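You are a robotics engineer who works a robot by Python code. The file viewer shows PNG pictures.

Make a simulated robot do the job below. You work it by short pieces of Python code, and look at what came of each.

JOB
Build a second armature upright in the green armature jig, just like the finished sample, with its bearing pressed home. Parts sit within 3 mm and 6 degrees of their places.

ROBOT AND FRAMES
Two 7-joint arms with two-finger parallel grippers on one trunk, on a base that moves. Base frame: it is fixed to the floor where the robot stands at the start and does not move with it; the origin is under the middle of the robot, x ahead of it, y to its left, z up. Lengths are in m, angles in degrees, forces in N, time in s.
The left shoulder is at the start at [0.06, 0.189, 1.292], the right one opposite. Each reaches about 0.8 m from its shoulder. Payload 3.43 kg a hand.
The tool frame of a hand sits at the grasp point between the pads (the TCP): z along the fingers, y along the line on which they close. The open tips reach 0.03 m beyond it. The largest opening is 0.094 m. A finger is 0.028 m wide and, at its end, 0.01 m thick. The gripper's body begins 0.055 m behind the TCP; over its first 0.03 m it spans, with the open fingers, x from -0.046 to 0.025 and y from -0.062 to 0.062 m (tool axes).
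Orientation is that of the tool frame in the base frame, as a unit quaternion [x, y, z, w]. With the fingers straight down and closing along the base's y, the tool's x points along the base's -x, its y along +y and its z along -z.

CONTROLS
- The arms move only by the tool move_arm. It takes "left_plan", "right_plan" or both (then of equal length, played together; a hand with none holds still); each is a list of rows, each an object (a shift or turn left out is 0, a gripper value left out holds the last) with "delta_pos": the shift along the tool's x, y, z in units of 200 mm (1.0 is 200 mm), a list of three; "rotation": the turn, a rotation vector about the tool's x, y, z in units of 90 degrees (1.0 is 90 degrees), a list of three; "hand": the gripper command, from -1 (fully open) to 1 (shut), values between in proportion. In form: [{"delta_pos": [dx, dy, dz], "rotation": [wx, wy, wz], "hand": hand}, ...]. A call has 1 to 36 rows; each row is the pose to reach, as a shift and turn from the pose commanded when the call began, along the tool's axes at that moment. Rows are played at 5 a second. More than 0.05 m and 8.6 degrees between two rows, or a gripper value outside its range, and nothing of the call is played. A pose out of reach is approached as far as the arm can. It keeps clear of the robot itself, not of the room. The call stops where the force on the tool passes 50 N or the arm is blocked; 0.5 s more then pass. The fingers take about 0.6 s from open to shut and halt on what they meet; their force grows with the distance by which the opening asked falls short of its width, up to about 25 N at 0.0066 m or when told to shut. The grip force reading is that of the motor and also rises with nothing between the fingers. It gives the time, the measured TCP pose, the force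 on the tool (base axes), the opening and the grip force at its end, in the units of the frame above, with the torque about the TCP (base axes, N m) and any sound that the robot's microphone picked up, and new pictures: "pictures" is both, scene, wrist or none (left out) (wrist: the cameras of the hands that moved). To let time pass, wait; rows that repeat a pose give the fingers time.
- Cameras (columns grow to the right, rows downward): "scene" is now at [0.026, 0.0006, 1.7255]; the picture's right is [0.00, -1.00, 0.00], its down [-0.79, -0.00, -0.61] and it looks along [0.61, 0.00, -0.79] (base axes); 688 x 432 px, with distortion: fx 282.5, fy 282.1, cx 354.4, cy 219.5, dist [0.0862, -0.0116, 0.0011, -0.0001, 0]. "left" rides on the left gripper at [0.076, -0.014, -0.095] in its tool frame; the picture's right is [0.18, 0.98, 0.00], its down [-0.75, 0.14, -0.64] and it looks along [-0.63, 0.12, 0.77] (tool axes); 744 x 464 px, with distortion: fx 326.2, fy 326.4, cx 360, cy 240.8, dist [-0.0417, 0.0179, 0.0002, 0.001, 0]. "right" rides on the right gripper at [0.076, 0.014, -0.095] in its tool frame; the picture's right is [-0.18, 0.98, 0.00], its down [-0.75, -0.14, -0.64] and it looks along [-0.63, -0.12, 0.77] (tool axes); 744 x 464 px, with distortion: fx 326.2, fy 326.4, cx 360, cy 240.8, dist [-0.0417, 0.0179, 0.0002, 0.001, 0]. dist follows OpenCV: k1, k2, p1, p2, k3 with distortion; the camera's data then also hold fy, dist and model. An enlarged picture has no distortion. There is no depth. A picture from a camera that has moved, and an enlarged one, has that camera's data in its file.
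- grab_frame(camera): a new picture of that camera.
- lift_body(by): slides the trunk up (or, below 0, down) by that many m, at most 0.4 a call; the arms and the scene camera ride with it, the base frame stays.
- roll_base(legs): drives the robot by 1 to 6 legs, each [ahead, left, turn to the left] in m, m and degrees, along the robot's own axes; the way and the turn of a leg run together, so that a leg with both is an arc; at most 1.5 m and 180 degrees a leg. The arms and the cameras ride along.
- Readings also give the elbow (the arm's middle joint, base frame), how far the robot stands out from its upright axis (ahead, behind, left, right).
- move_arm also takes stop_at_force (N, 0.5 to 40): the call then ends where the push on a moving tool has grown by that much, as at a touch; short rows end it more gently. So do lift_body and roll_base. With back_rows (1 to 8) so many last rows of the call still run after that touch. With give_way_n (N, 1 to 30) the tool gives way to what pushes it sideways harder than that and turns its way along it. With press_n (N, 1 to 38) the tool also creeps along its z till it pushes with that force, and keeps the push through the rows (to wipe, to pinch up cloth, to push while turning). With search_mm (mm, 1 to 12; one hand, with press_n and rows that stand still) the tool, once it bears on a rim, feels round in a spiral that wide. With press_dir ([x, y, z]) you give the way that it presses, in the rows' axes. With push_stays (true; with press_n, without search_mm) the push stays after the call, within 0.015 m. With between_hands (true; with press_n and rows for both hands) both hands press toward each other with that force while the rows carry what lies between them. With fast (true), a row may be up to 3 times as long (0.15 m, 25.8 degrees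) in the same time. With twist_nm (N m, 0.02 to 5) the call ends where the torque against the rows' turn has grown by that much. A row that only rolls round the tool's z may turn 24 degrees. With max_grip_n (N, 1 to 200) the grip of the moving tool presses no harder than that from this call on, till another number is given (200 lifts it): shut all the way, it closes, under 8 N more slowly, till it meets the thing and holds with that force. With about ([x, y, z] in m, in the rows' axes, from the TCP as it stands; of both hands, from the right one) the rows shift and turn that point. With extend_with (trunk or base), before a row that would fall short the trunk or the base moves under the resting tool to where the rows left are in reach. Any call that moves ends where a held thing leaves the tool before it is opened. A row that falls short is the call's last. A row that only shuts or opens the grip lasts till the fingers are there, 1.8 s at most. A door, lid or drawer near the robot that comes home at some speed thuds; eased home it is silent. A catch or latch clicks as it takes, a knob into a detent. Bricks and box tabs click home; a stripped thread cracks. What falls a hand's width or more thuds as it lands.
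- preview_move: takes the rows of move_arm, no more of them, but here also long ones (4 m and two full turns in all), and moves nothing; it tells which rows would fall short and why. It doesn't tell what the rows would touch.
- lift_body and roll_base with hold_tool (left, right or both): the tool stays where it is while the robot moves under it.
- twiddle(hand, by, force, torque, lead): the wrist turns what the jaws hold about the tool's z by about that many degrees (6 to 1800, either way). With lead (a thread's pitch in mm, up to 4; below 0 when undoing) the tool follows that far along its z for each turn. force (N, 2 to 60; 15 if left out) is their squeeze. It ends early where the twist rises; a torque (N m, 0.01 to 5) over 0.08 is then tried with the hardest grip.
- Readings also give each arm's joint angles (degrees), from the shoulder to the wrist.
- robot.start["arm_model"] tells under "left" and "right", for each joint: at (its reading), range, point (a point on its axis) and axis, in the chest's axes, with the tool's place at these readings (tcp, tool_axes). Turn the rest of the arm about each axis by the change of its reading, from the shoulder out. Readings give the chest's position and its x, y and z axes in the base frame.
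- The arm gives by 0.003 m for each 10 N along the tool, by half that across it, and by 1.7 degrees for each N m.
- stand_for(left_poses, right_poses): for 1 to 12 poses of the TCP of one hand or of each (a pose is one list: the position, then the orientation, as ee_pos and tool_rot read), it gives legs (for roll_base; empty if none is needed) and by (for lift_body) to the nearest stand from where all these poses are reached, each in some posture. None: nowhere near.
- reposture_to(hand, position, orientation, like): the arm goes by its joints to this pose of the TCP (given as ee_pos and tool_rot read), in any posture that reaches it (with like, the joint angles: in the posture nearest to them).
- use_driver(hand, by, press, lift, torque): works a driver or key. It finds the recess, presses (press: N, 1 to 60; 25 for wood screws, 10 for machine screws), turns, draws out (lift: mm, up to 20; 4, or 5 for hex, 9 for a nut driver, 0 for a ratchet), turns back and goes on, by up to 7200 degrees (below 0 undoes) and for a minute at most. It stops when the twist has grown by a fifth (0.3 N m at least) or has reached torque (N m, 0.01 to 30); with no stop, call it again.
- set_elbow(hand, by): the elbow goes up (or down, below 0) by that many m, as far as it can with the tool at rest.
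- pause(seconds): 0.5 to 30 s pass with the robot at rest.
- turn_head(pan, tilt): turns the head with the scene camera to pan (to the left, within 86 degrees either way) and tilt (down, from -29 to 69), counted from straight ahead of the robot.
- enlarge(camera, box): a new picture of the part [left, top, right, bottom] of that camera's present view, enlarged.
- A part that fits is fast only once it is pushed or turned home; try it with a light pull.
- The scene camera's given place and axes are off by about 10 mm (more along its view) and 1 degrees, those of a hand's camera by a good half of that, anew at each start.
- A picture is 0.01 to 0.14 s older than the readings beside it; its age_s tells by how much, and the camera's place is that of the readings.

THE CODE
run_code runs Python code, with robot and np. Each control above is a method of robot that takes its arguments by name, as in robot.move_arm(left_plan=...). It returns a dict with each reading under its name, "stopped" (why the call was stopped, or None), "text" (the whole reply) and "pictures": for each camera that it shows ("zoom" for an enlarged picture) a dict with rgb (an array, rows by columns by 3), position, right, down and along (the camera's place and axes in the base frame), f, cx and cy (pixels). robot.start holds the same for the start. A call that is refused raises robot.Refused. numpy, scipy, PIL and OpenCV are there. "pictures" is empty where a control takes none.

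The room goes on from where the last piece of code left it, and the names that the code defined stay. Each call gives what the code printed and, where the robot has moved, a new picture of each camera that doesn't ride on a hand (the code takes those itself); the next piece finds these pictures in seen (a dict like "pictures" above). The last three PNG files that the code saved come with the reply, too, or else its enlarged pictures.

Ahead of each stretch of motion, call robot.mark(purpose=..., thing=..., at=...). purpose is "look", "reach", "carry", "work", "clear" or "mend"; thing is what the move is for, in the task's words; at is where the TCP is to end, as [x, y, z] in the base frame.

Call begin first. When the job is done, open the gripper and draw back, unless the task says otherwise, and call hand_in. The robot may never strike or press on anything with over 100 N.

Request:
begin()

```text
The code runs in /workdir/runs/start0.
time: 0.0
left_ee_pos: [0.3711, 0.1834, 1.1105]
left_tool_rot: [0.0, 1.0, 0.0, -0.001]
left_wrist_force: [0.4, 0.6, -0.2]
left_torque: [0.0, 0.0, -0.01]
left_gripper_width: 0.0938
left_grasp_force: 0.0
left_joint angles: [-1.2, 15.7, 22.4, 117.8, 0.0, 24.1, 1.2]
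left_elbow: [0.2278, 0.1838, 1.549]
right_ee_pos: [0.3376, -0.0922, 1.1447]
right_tool_rot: [0.0, 1.0, 0.001, 0.0]
right_wrist_force: [0.6, 0.0, -0.1]
right_torque: [-0.01, -0.02, 0.0]
right_gripper_width: 0.0941
right_grasp_force: 0.1
right_joint angles: [-19.0, 13.7, 11.9, 127.2, 0.0, 27.2, 19.0]
right_elbow: [0.1894, -0.1459, 1.575]
trunk travel left (down, up): [-0.864, 0.126]
robot x, y, heading: [-0.0004, 0.001, -0.2]
stands out: [0.418, 0.23, 0.256, 0.272]
chest position: [0.0013, -0.0001, 1.2918]
chest axes: [[1.0, 0.0, -0.0012], [0.0, 1.0, -0.0002], [0.0012, 0.0002, 1.0]]
head pan, tilt: [0.2, 52.5]
at 0 s; pictures: scene
```

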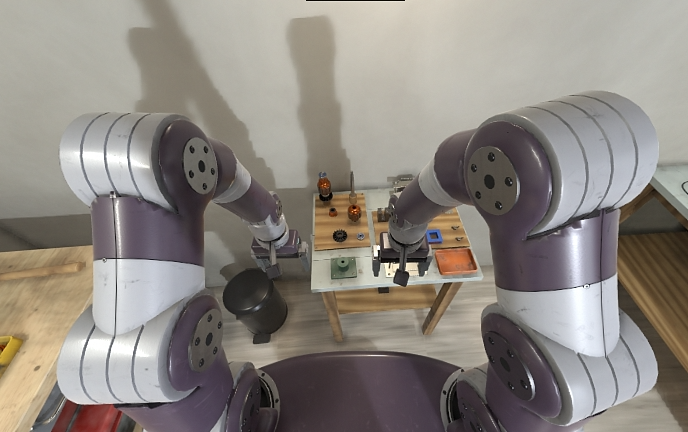

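```python
from PIL import Image
def save(p,name):
    Image.fromarray(np.asarray(p['rgb']).astype('uint8')).save(name)
r=robot.enlarge(camera='scene',box=[300,160,400,295]); z=r['pictures']['zoom']; save(z,'z1.png'); print({k:v for k,v in z.items() if k!='rgb'}, z['rgb'].shape)
Z1=z
L0=robot.grab_frame(camera='left')['pictures']['left']; save(L0,'l.png')
R0=robot.grab_frame(camera='right')['pictures']['right']; save(R0,'r.png')
print({k:v for k,v in R0.items() if k!='rgb'})
print({k:v for k,v in robot.start.items() if k not in('pictures','text')})
```

```text
{'position': array([2.6000e-02, 6.0000e-04, 1.7255e+00]), 'right': array([ 2.7e-03, -1.0e+00,  2.0e-04]), 'down': array([-0.7938, -0.0023, -0.6081]), 'along': array([ 0.6081,  0.0015, -0.7938]), 'f': 910.0, 'cx': 357.8, 'cy': 191.2, 'age_s': 0.028} (433, 688, 3)
{'position': array([ 0.2618, -0.0788,  1.2393]), 'right': array([1.836e-01, 9.830e-01, 6.000e-04]), 'down': array([ 0.7538, -0.1411,  0.6419]), 'along': array([ 0.631 , -0.1174, -0.7668]), 'f': 326.2, 'cx': 360.0, 'cy': 240.8, 'fy': 326.4, 'dist': array([-0.0417,  0.0179,  0.0002,  0.001 ,  0.    ]), 'model': 'radial', 'age_s': 0.032}
{'stopped': None, 'time': 0.0, 'left_ee_pos': [0.3711, 0.1834, 1.1105], 'left_tool_rot': [0.0, 1.0, 0.0, -0.001], 'left_wrist_force': [0.4, 0.6, -0.2], 'left_torque': [0.0, 0.0, -0.01], 'left_gripper_width': 0.0938, 'left_grasp_force': 0.0, 'left_joint angles': [-1.2, 15.7, 22.4, 117.8, 0.0, 24.1, 1.2], 'left_elbow': [0.2278, 0.1838, 1.549], 'right_ee_pos': [0.3376, -0.0922, 1.1447], 'right_tool_rot': [0.0, 1.0, 0.001, 0.0], 'right_wrist_force': [0.6, 0.0, -0.1], 'right_torque': [-0.01, -0.02, 0.0], 'right_gripper_width': 0.0941, 'right_grasp_force': 0.1, 'right_joint angles': [-19.0, 13.7, 11.9, 127.2, 0.0, 27.2, 19.0], 'right_elbow':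 [0.1894, -0.1459, 1.575], 'trunk travel left (down, up)': [-0.864, 0.126], 'robot x, y, heading': [-0.0004, 0.001, -0.2], 'stands out': [0.418, 0.23, 0.256, 0.272], 'chest position': [0.0013, -0.0001, 1.2918], 'chest axes': [[1.0, 0.0, -0.0012], [0.0, 1.0, -0.0002], [0.0012, 0.0002, 1.0]], 'head pan, tilt': [0.2, 52.5], 'arm_model': {'left': {'at': [-1.18, 15.7, 22.41, 117.83, -0.01, 24.06, 1.19], 'range': [[-129.0, 129.0], [-18.0, 155.0], [-26.0, 95.0], [2.0, 147.0], [-164.0, 164.0], [-115.0, 55.0], [-172.0, 172.0]], 'point': [[0.0585, 0.1885, -0.0995], [0.0584, 0.1885, 0.0005], [0.1012, 0.1876, 0.1534], [0.2263, 0.185, 0.2571], [0.2933, 0.1836, 0.1923], [0.3685, 0.1821, 0.0245], [0.3686, 0.1821, -0.0455]], 'axis': [[-0.0012, -0.0002, 1.0], [0.0206, 0.9998, 0.0003], [0.0206, 0.9998, 0.0003], [0.0206, 0.9998, 0.0003], [-0.4089, 0.0082, 0.9125], [0.0208, 0.9998, 0.0003], [-0.0015, -0.0003, 1.0]], 'slides': [False, False, False, False, False, False, False], 'tcp': [0.3688, 0.1822, -0.1805], 'tool_axes': [[-1.0, 0.0001, -0.0015], [0.0001, 1.0, 0.0003], [0.0015, 0.0003, -1.0]]}, 'right': {'at': [-19.03, 13.7, 11.87, 127.21, 0.0, 27.21, 19.01], 'range': [[-129.0, 129.0], [-18.0, 155.0], [-26.0, 95.0], [2.0, 147.0], [-164.0, 164.0], [-115.0, 55.0], [-172.0, 172.0]], 'point': [[0.0585, -0.1891, -0.0996], [0.0584, -0.1892, 0.0004], [0.0938, -0.1769, 0.1547], [0.188, -0.1444, 0.2831], [0.2546, -0.1214, 0.2221], [0.3343, -0.094, 0.0586], [0.3344, -0.094, -0.0114]], 'axis': [[0.0012, 0.0002, -1.0], [-0.326, 0.9454, -0.0002], [-0.326, 0.9454, -0.0002], [-0.326, 0.9454, -0.0002], [0.4335, 0.1494, -0.8887], [-0.326, 0.9454, -0.0001], [0.0014, 0.0003, -1.0]], 'slides': [False, False, False, False, False, False, False], 'tcp': [0.3346, -0.0939, -0.1464], 'tool_axes': [[-1.0, -0.0002, -0.0014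], [-0.0002, 1.0, 0.0003], [0.0014, 0.0003, -1.0]]}}}
at 0 s; pictures: z1.png, l.png, r.png
```

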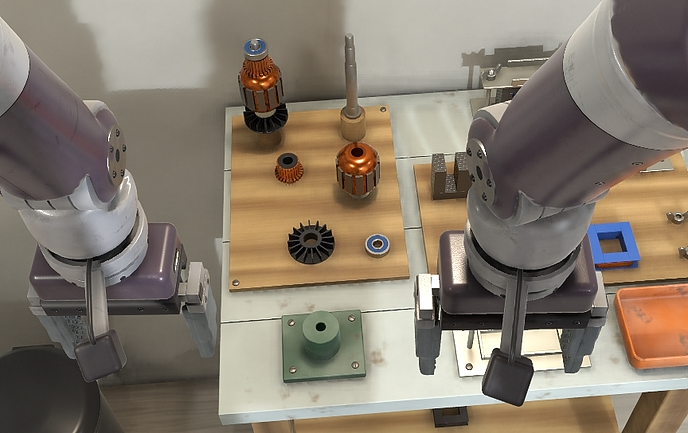

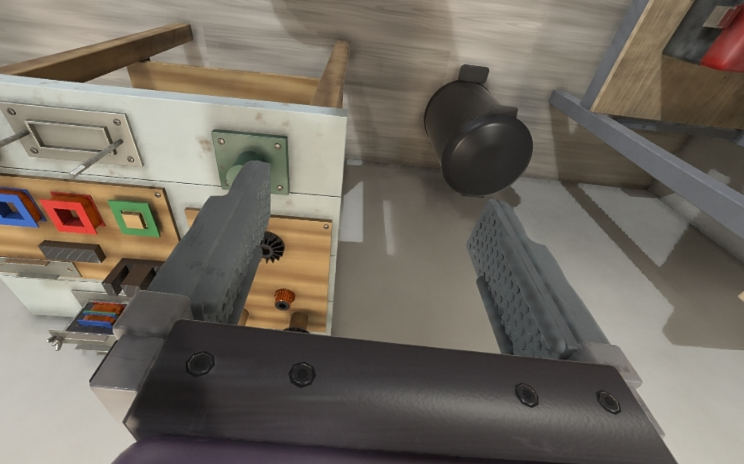

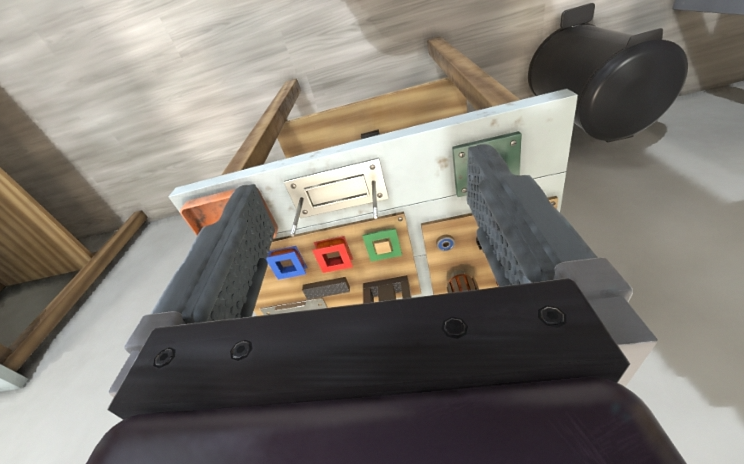

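```python
def enl(cam,box,name):
    z=robot.enlarge(camera=cam,box=box)['pictures']['zoom']; save(z,name); return z
Za=enl('scene',[305,165,375,210],'za.png')
Zb=enl('scene',[310,200,380,245],'zb.png')
Zc=enl('scene',[310,243,380,288],'zc.png')
for z in (Za,Zb,Zc): print({k:v for k,v in z.items() if k!='rgb'}, z['rgb'].shape)
```

```text
{'position': array([2.6000e-02, 6.0000e-04, 1.7255e+00]), 'right': array([ 2.7e-03, -1.0e+00,  2.0e-04]), 'down': array([-0.7938, -0.0023, -0.6081]), 'along': array([ 0.6081,  0.0015, -0.7938]), 'f': 2725.3, 'cx': 482.1, 'cy': 525.0, 'age_s': 0.028} (433, 688, 3)
{'position': array([2.6000e-02, 6.0000e-04, 1.7255e+00]), 'right': array([ 2.7e-03, -1.0e+00,  2.0e-04]), 'down': array([-0.7938, -0.0023, -0.6081]), 'along': array([ 0.6081,  0.0015, -0.7938]), 'f': 2720.6, 'cx': 434.1, 'cy': 187.8, 'age_s': 0.028} (433, 688, 3)
{'position': array([2.6000e-02, 6.0000e-04, 1.7255e+00]), 'right': array([ 2.7e-03, -1.0e+00,  2.0e-04]), 'down': array([-0.7938, -0.0023, -0.6081]), 'along': array([ 0.6081,  0.0015, -0.7938]), 'f': 2734.8, 'cx': 434.6, 'cy': -227.2, 'age_s': 0.028} (433, 688, 3)
at 0 s; pictures: za.png, zb.png, zc.png
```

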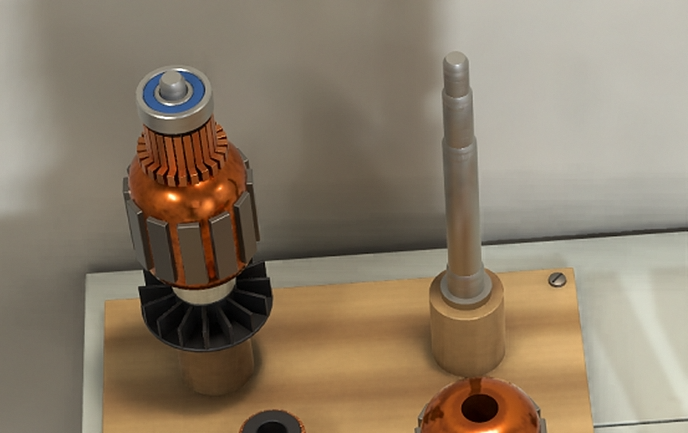

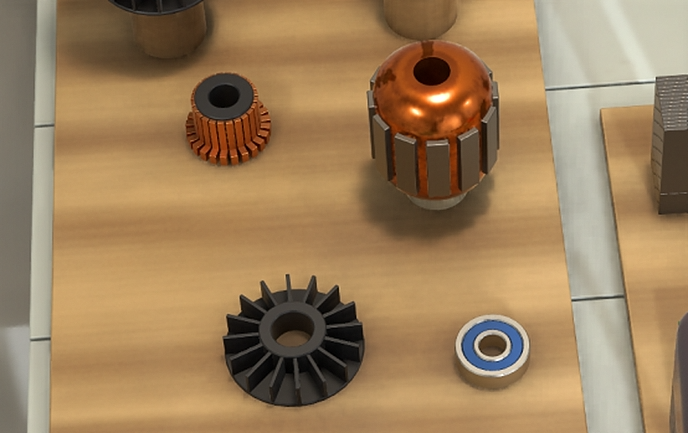

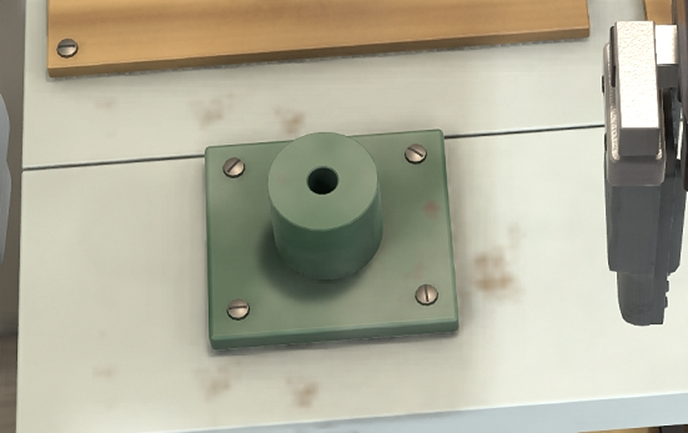

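```python
La=enl('left',[190,110,360,216],'la.png')
Lb=enl('left',[190,205,390,335],'lb.png')
Ra=enl('right',[390,120,590,300],'ra.png')
for z in (La,Lb,Ra): print({k:v for k,v in z.items() if k!='rgb'}, z['rgb'].shape)
```

```text
{'position': array([0.2955, 0.168 , 1.2048]), 'right': array([-1.828e-01,  9.831e-01,  1.000e-04]), 'down': array([0.7549, 0.1403, 0.6405]), 'along': array([ 0.6298,  0.1172, -0.7679]), 'f': 1393.2, 'cx': 741.3, 'cy': 567.6, 'age_s': 0.032} (462, 744, 3)
{'position': array([0.2955, 0.168 , 1.2048]), 'right': array([-1.828e-01,  9.831e-01,  1.000e-04]), 'down': array([0.7549, 0.1403, 0.6405]), 'along': array([ 0.6298,  0.1172, -0.7679]), 'f': 1143.7, 'cx': 621.6, 'cy': 127.0, 'age_s': 0.032} (462, 744, 3)
{'position': array([ 0.2618, -0.0788,  1.2393]), 'right': array([1.836e-01, 9.830e-01, 6.000e-04]), 'down': array([ 0.7538, -0.1411,  0.6419]), 'along': array([ 0.631 , -0.1174, -0.7668]), 'f': 822.6, 'cx': 38.9, 'cy': 310.2, 'age_s': 0.032} (462, 744, 3)
at 0 s; pictures: la.png, lb.png, ra.png
```

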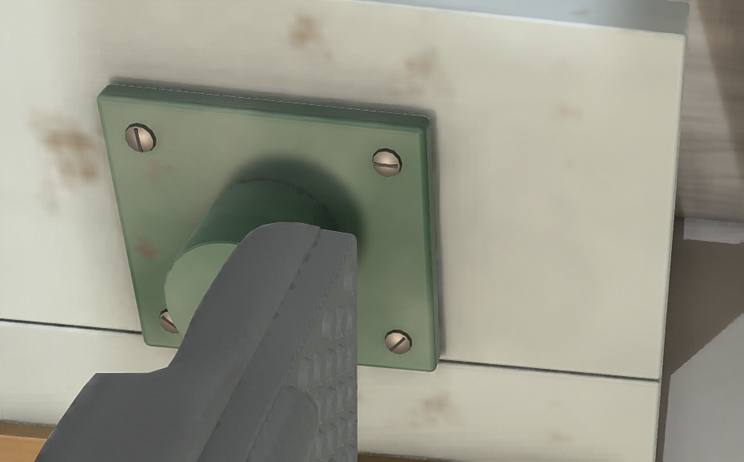

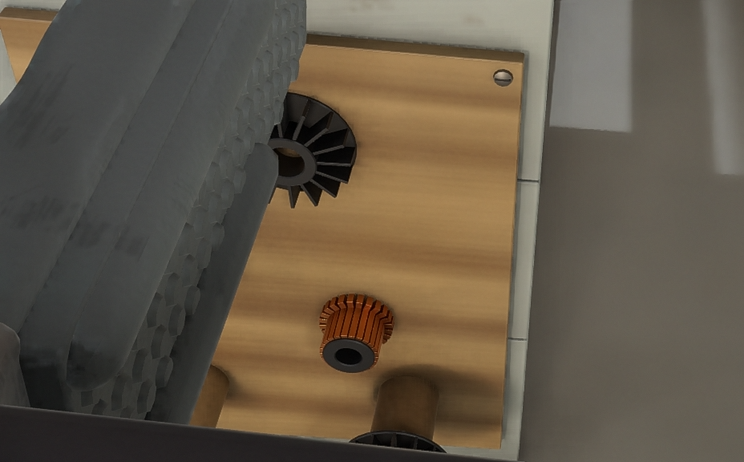

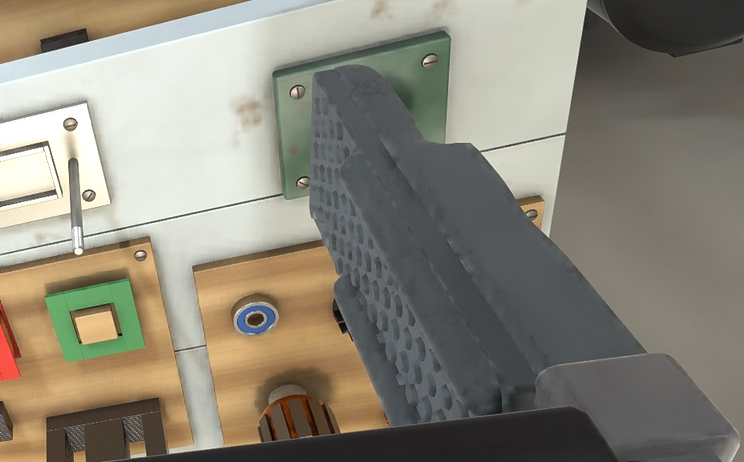

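```python
import cv2
from scipy.spatial.transform import Rotation as Rot
def ray(p,uv):
    u,v=uv
    if 'dist' in p and p['dist'] is not None:
        K=np.array([[p['f'],0,p['cx']],[0,p.get('fy',p['f']),p['cy']],[0,0,1]])
        x,y=cv2.undistortPoints(np.array([[[u,v]]],float),K,np.array(p['dist']))[0,0]
    else:
        x=(u-p['cx'])/p['f']; y=(v-p['cy'])/p['f']
    d=np.array(p['along'])+x*np.array(p['right'])+y*np.array(p['down'])
    return np.array(p['position'],float), d/np.linalg.norm(d)
def proj(p,X):
    d=np.array(X)-np.array(p['position']); z=d@np.array(p['along'])
    x=d@np.array(p['right'])/z; y=d@np.array(p['down'])/z
    if 'dist' in p and p['dist'] is not None:
        k1,k2,p1,p2,k3=p['dist']; r2=x*x+y*y; s=1+k1*r2+k2*r2*r2+k3*r2**3
        x,y=x*s+2*p1*x*y+p2*(r2+2*x*x), y*s+p1*(r2+2*y*y)+2*p2*x*y
    return np.array([p['cx']+p['f']*x, p['cy']+p.get('fy',p['f'])*y]).T
def tri(*obs):
    A=np.zeros((3,3)); b=np.zeros(3); rs=[ray(*o) for o in obs]
    for o,d in rs:
        M=np.eye(3)-np.outer(d,d); A+=M; b+=M@o
    X=np.linalg.solve(A,b)
    return X.round(4),[round(1000*np.linalg.norm(np.cross(X-o,d)),1) for o,d in rs]
def onz(p,uv,z):
    o,d=ray(p,uv); return (o+d*(z-o[2])/d[2]).round(4)
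pts={'jNL':[(Zc,(238,310)),(La,(386,162)),(Ra,(430,61))],
'jNR':[(Zc,(427,295)),(La,(140,138)),(Ra,(297,92))],
'jFL':[(Zc,(233,167)),(La,(398,342))],
'jFR':[(Zc,(415,153)),(La,(171,321)),(Ra,(304,182))],
'bNL':[(Zc,(67,48)),(Lb,(502,77)),(Ra,(531,214))],
'bear':[(Zb,(492,344)),(Ra,(255,318))],
'comm':[(Zb,(223,96)),(Lb,(348,356))],
'fan':[(Zb,(292,329)),(Lb,(287,163))]}
for k,v in pts.items():
    print(k,tri(*v), tri(*v[1:]) if len(v)>2 else '')
```

```text
jNL (array([0.4802, 0.0883, 0.8124]), [np.float64(14.8), np.float64(8.6), np.float64(7.1)]) (array([0.4819, 0.0963, 0.8113]), [np.float64(1.7), np.float64(1.7)])
jNR (array([0.4888, 0.0181, 0.8066]), [np.float64(13.7), np.float64(6.2), np.float64(8.6)]) (array([0.4872, 0.0257, 0.8115]), [np.float64(2.0), np.float64(2.0)])
jFL (array([0.5892, 0.0867, 0.731 ]), [np.float64(5.8), np.float64(5.8)]) 
jFR (array([0.548 , 0.0231, 0.8087]), [np.float64(13.9), np.float64(6.9), np.float64(8.3)]) (array([0.5467, 0.0305, 0.8125]), [np.float64(2.4), np.float64(2.4)])
bNL (array([0.5888, 0.1603, 0.8193]), [np.float64(15.7), np.float64(12.4), np.float64(4.1)]) (array([0.5999, 0.1721, 0.8074]), [np.float64(2.5), np.float64(2.5)])
bear (array([ 0.5985, -0.0155,  0.8735]), [np.float64(6.5), np.float64(6.5)]) 
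comm (array([0.7791, 0.1043, 0.82  ]), [np.float64(13.0), np.float64(13.0)]) 
fan (array([0.6859, 0.0686, 0.7796]), [np.float64(10.5), np.float64(10.5)])
at 0 s; pictures: none, as the robot has not moved
```

```python
Zs=enl('scene',[296,168,356,206],'zs.png')
Zh=enl('scene',[322,168,382,206],'zh.png')
Zt=enl('scene',[300,160,500,345],'zt.png')
print({k:v for k,v in Zs.items() if k!='rgb'})
```

```text
{'position': array([2.6000e-02, 6.0000e-04, 1.7255e+00]), 'right': array([ 2.7e-03, -1.0e+00,  2.0e-04]), 'down': array([-0.7938, -0.0023, -0.6081]), 'along': array([ 0.6081,  0.0015, -0.7938]), 'f': 3219.3, 'cx': 665.9, 'cy': 586.6, 'age_s': 0.028}
at 0 s; pictures: zs.png, zh.png, zt.png
```

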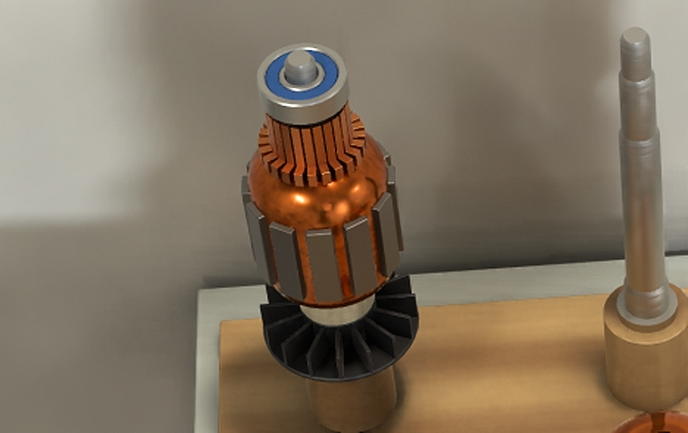

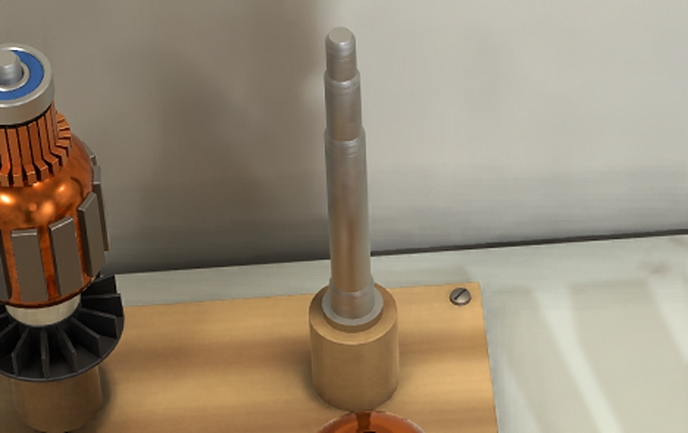

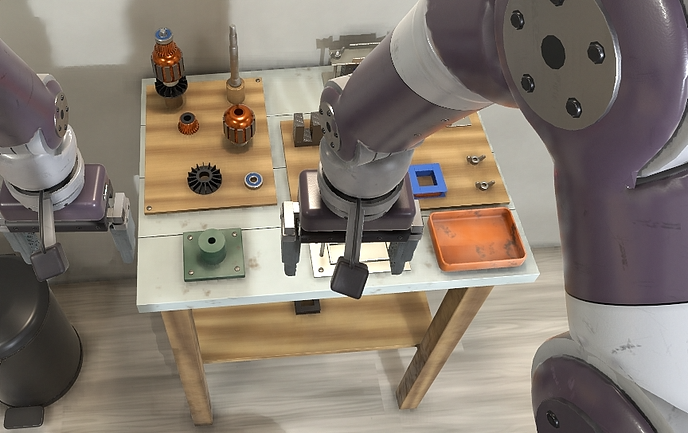

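```python
for s in (1,-1):
    for x in (-0.008,0.008):
        print(s,x,proj(Z1,[0.3376+x,-0.0922+s*0.047,1.1147]),proj(Z1,[0.3376+x,-0.0922+s*0.057,1.1147]))
Zf=enl('scene',[365,245,445,295],'zf.png')
Zg=enl('scene',[245,235,325,285],'zg.png')
def draw(p,name,pts=(),polys=(),scale=2):
    im=cv2.resize(np.asarray(p['rgb']).astype('uint8'),None,fx=scale,fy=scale,interpolation=cv2.INTER_CUBIC).copy()
    for X in pts:
        u=(proj(p,X)+0.5)*scale-0.5; cv2.drawMarker(im,(int(round(u[0])),int(round(u[1]))),(255,0,0),cv2.MARKER_CROSS,10,1)
    for P in polys:
        u=((proj(p,np.array(P))+0.5)*scale-0.5)*16; cv2.polylines(im,[u.astype(np.int32)],True,(0,255,0),1,cv2.LINE_AA,4)
    Image.fromarray(im).save(name)
def tips(c):
    return [[[c[0]+x,c[1]+s*y,c[2]-0.03] for x,y in ((-.014,.047),(.014,.047),(.014,.057),(-.014,.057))] for s in (1,-1)]
draw(Zf,'zf.png',polys=tips(robot.start['right_ee_pos']))
draw(Zg,'zg.png',polys=tips(robot.start['left_ee_pos']))
```

```text
1 -0.008 [421.00967787 368.65198135] [407.41437367 368.61673915]
1 0.008 [420.16199001 349.09136091] [406.76147335 349.05705563]
-1 -0.008 [548.8353256  368.98333524] [562.43696854 369.01859387]
-1 0.008 [546.15578735 349.4139047 ] [559.56246239 349.44822575]
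at 0 s; pictures: zf.png, zg.png
```

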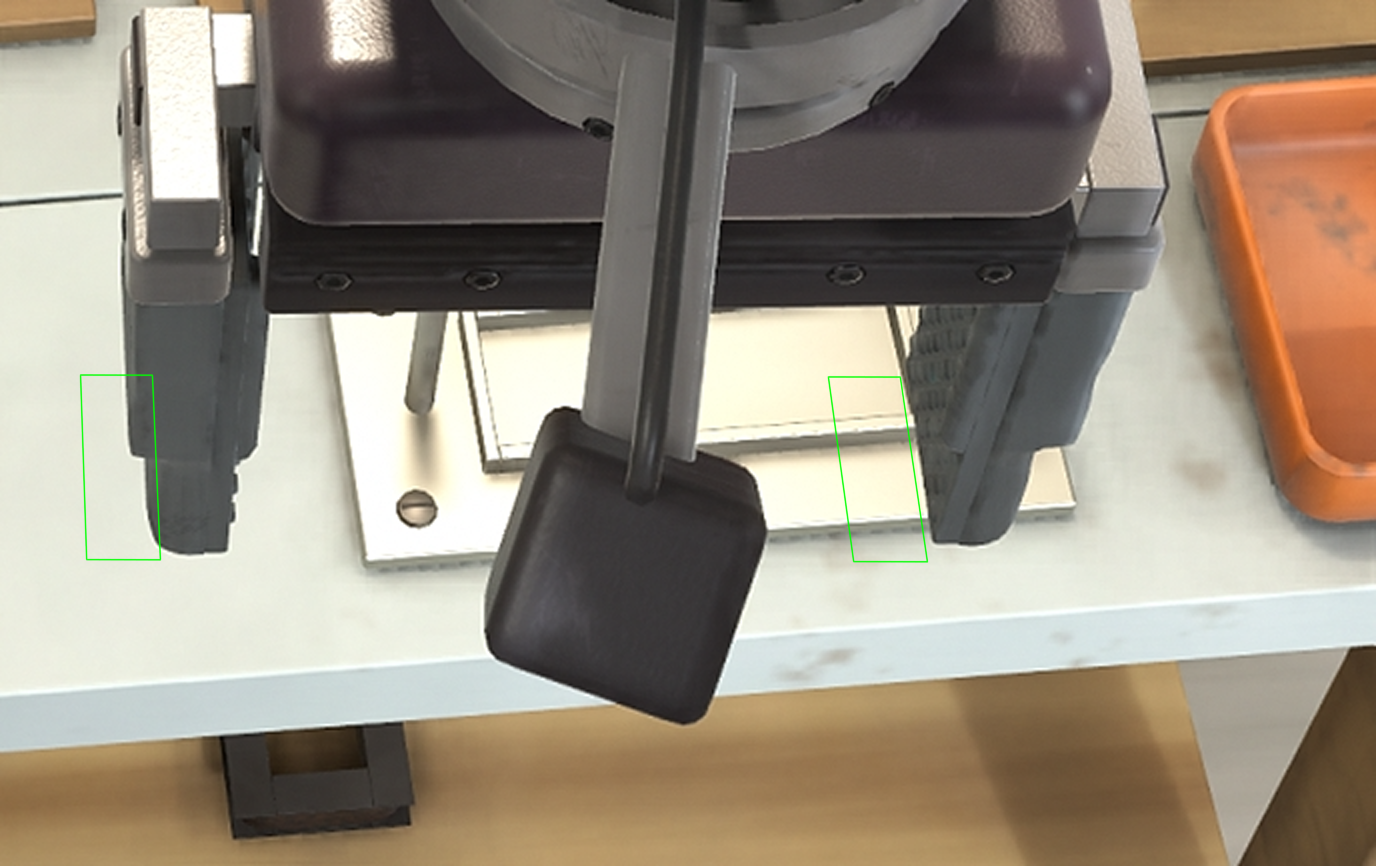

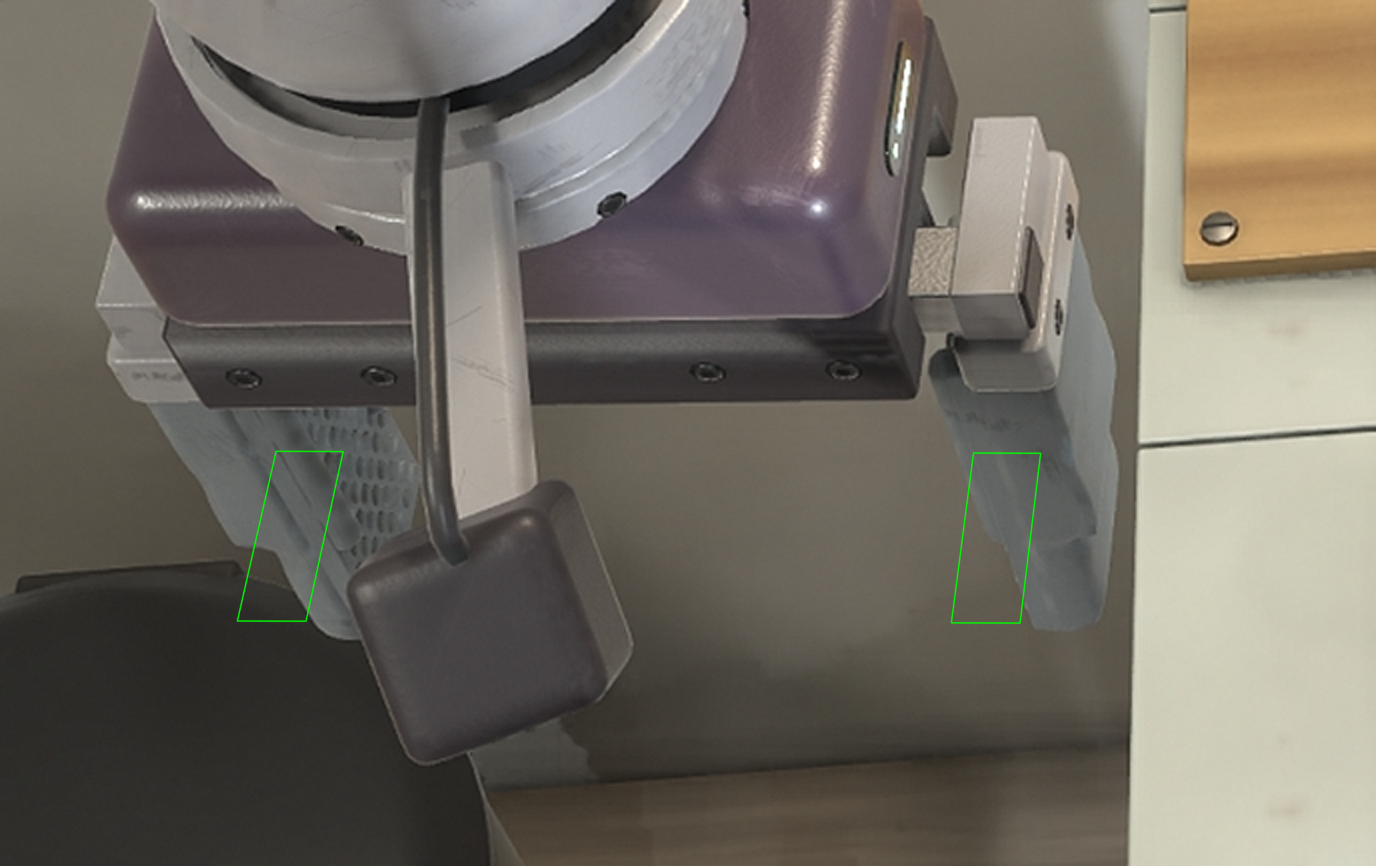

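```python
Lf1=enl('left',[130,150,330,350],'a.png')
Lf2=enl('left',[430,180,630,380],'b.png')
def pose(r,h):
    return np.array(r[h+'_ee_pos'],float), Rot.from_quat(r[h+'_tool_rot']).as_matrix()
pL,RL=pose(robot.start,'left'); pR,RR=pose(robot.start,'right')
def pads(p,R,w):
    return [[p+R@np.array([x,s*w/2,z]) for x,z in ((-.014,.03),(.014,.03),(.014,0),(-.014,0),(.014,0),(.014,-.03),(-.014,-.03))] for s in (1,-1)]
draw(Lf1,'a.png',polys=pads(pL,RL,0.094)); draw(Lf2,'b.png',polys=pads(pL,RL,0.094)); draw(L0,'c.png',polys=pads(pL,RL,0.094))
```

```text
at 0 s; pictures: a.png, b.png, c.png
```

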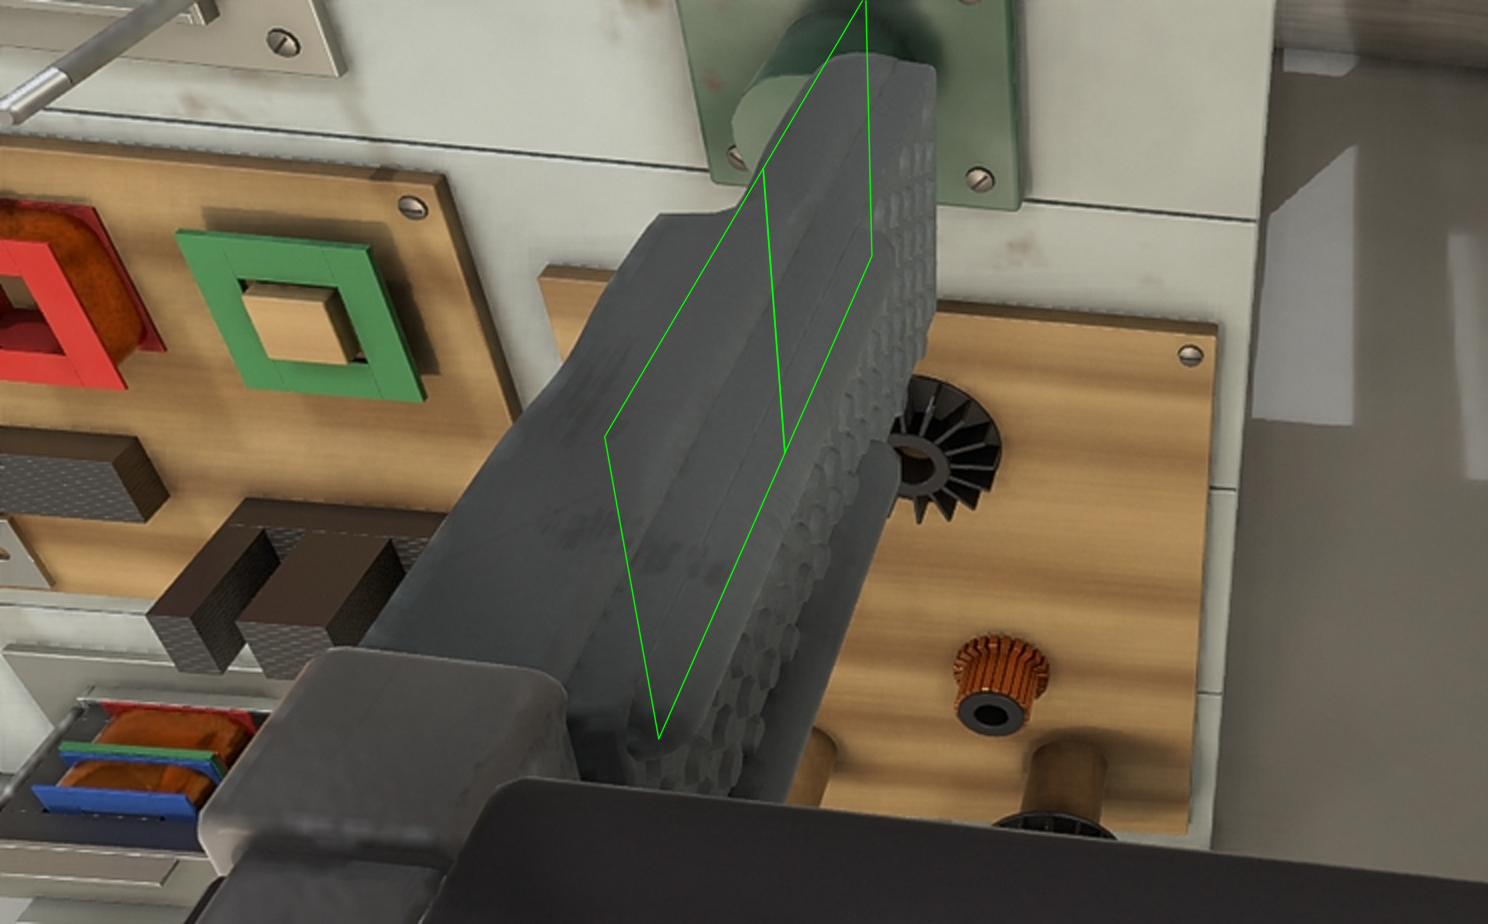

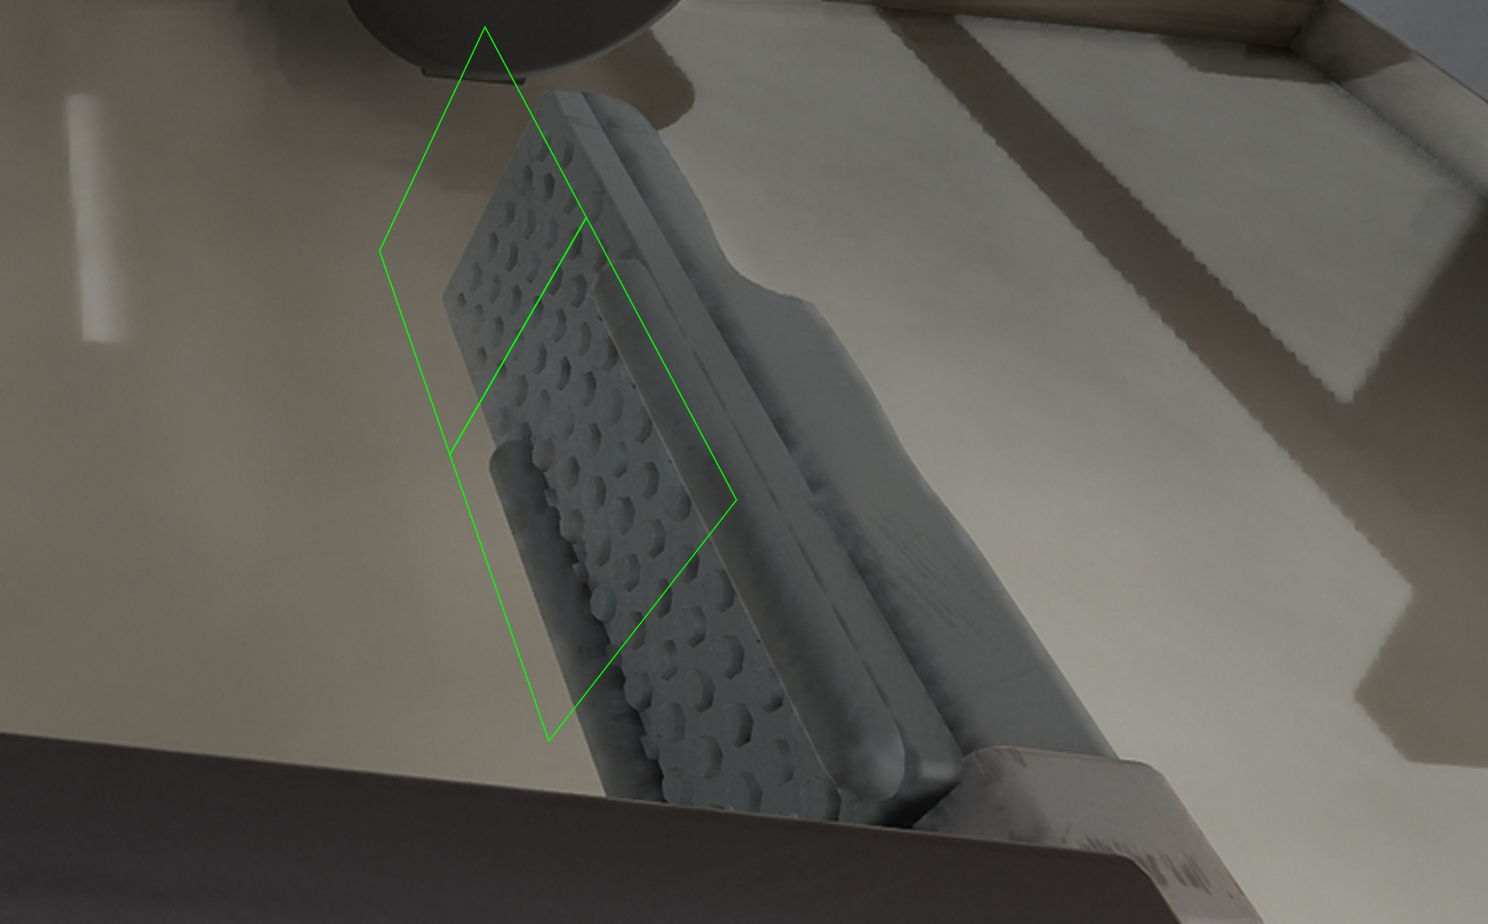

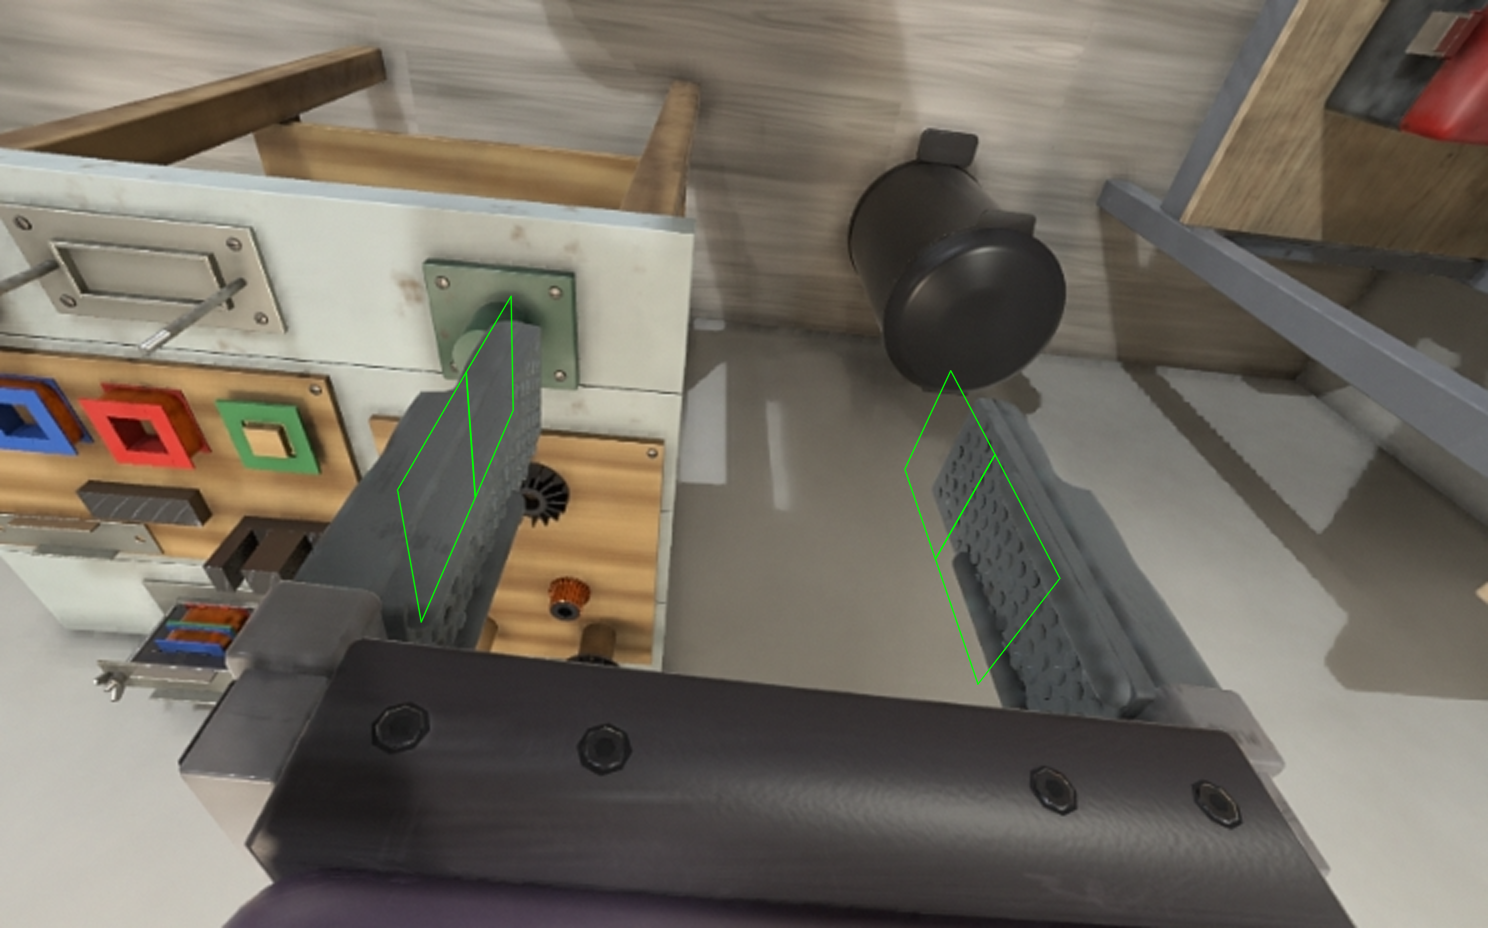

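```python
Rf1=enl('right',[130,165,330,365],'a.png')
Rf2=enl('right',[420,125,620,325],'b.png')
draw(Rf1,'a.png',polys=pads(pR,RR,0.094)); draw(Rf2,'b.png',polys=pads(pR,RR,0.094)); draw(R0,'c.png',polys=pads(pR,RR,0.094))
```

```text
at 0 s; pictures: a.png, b.png, c.png
```

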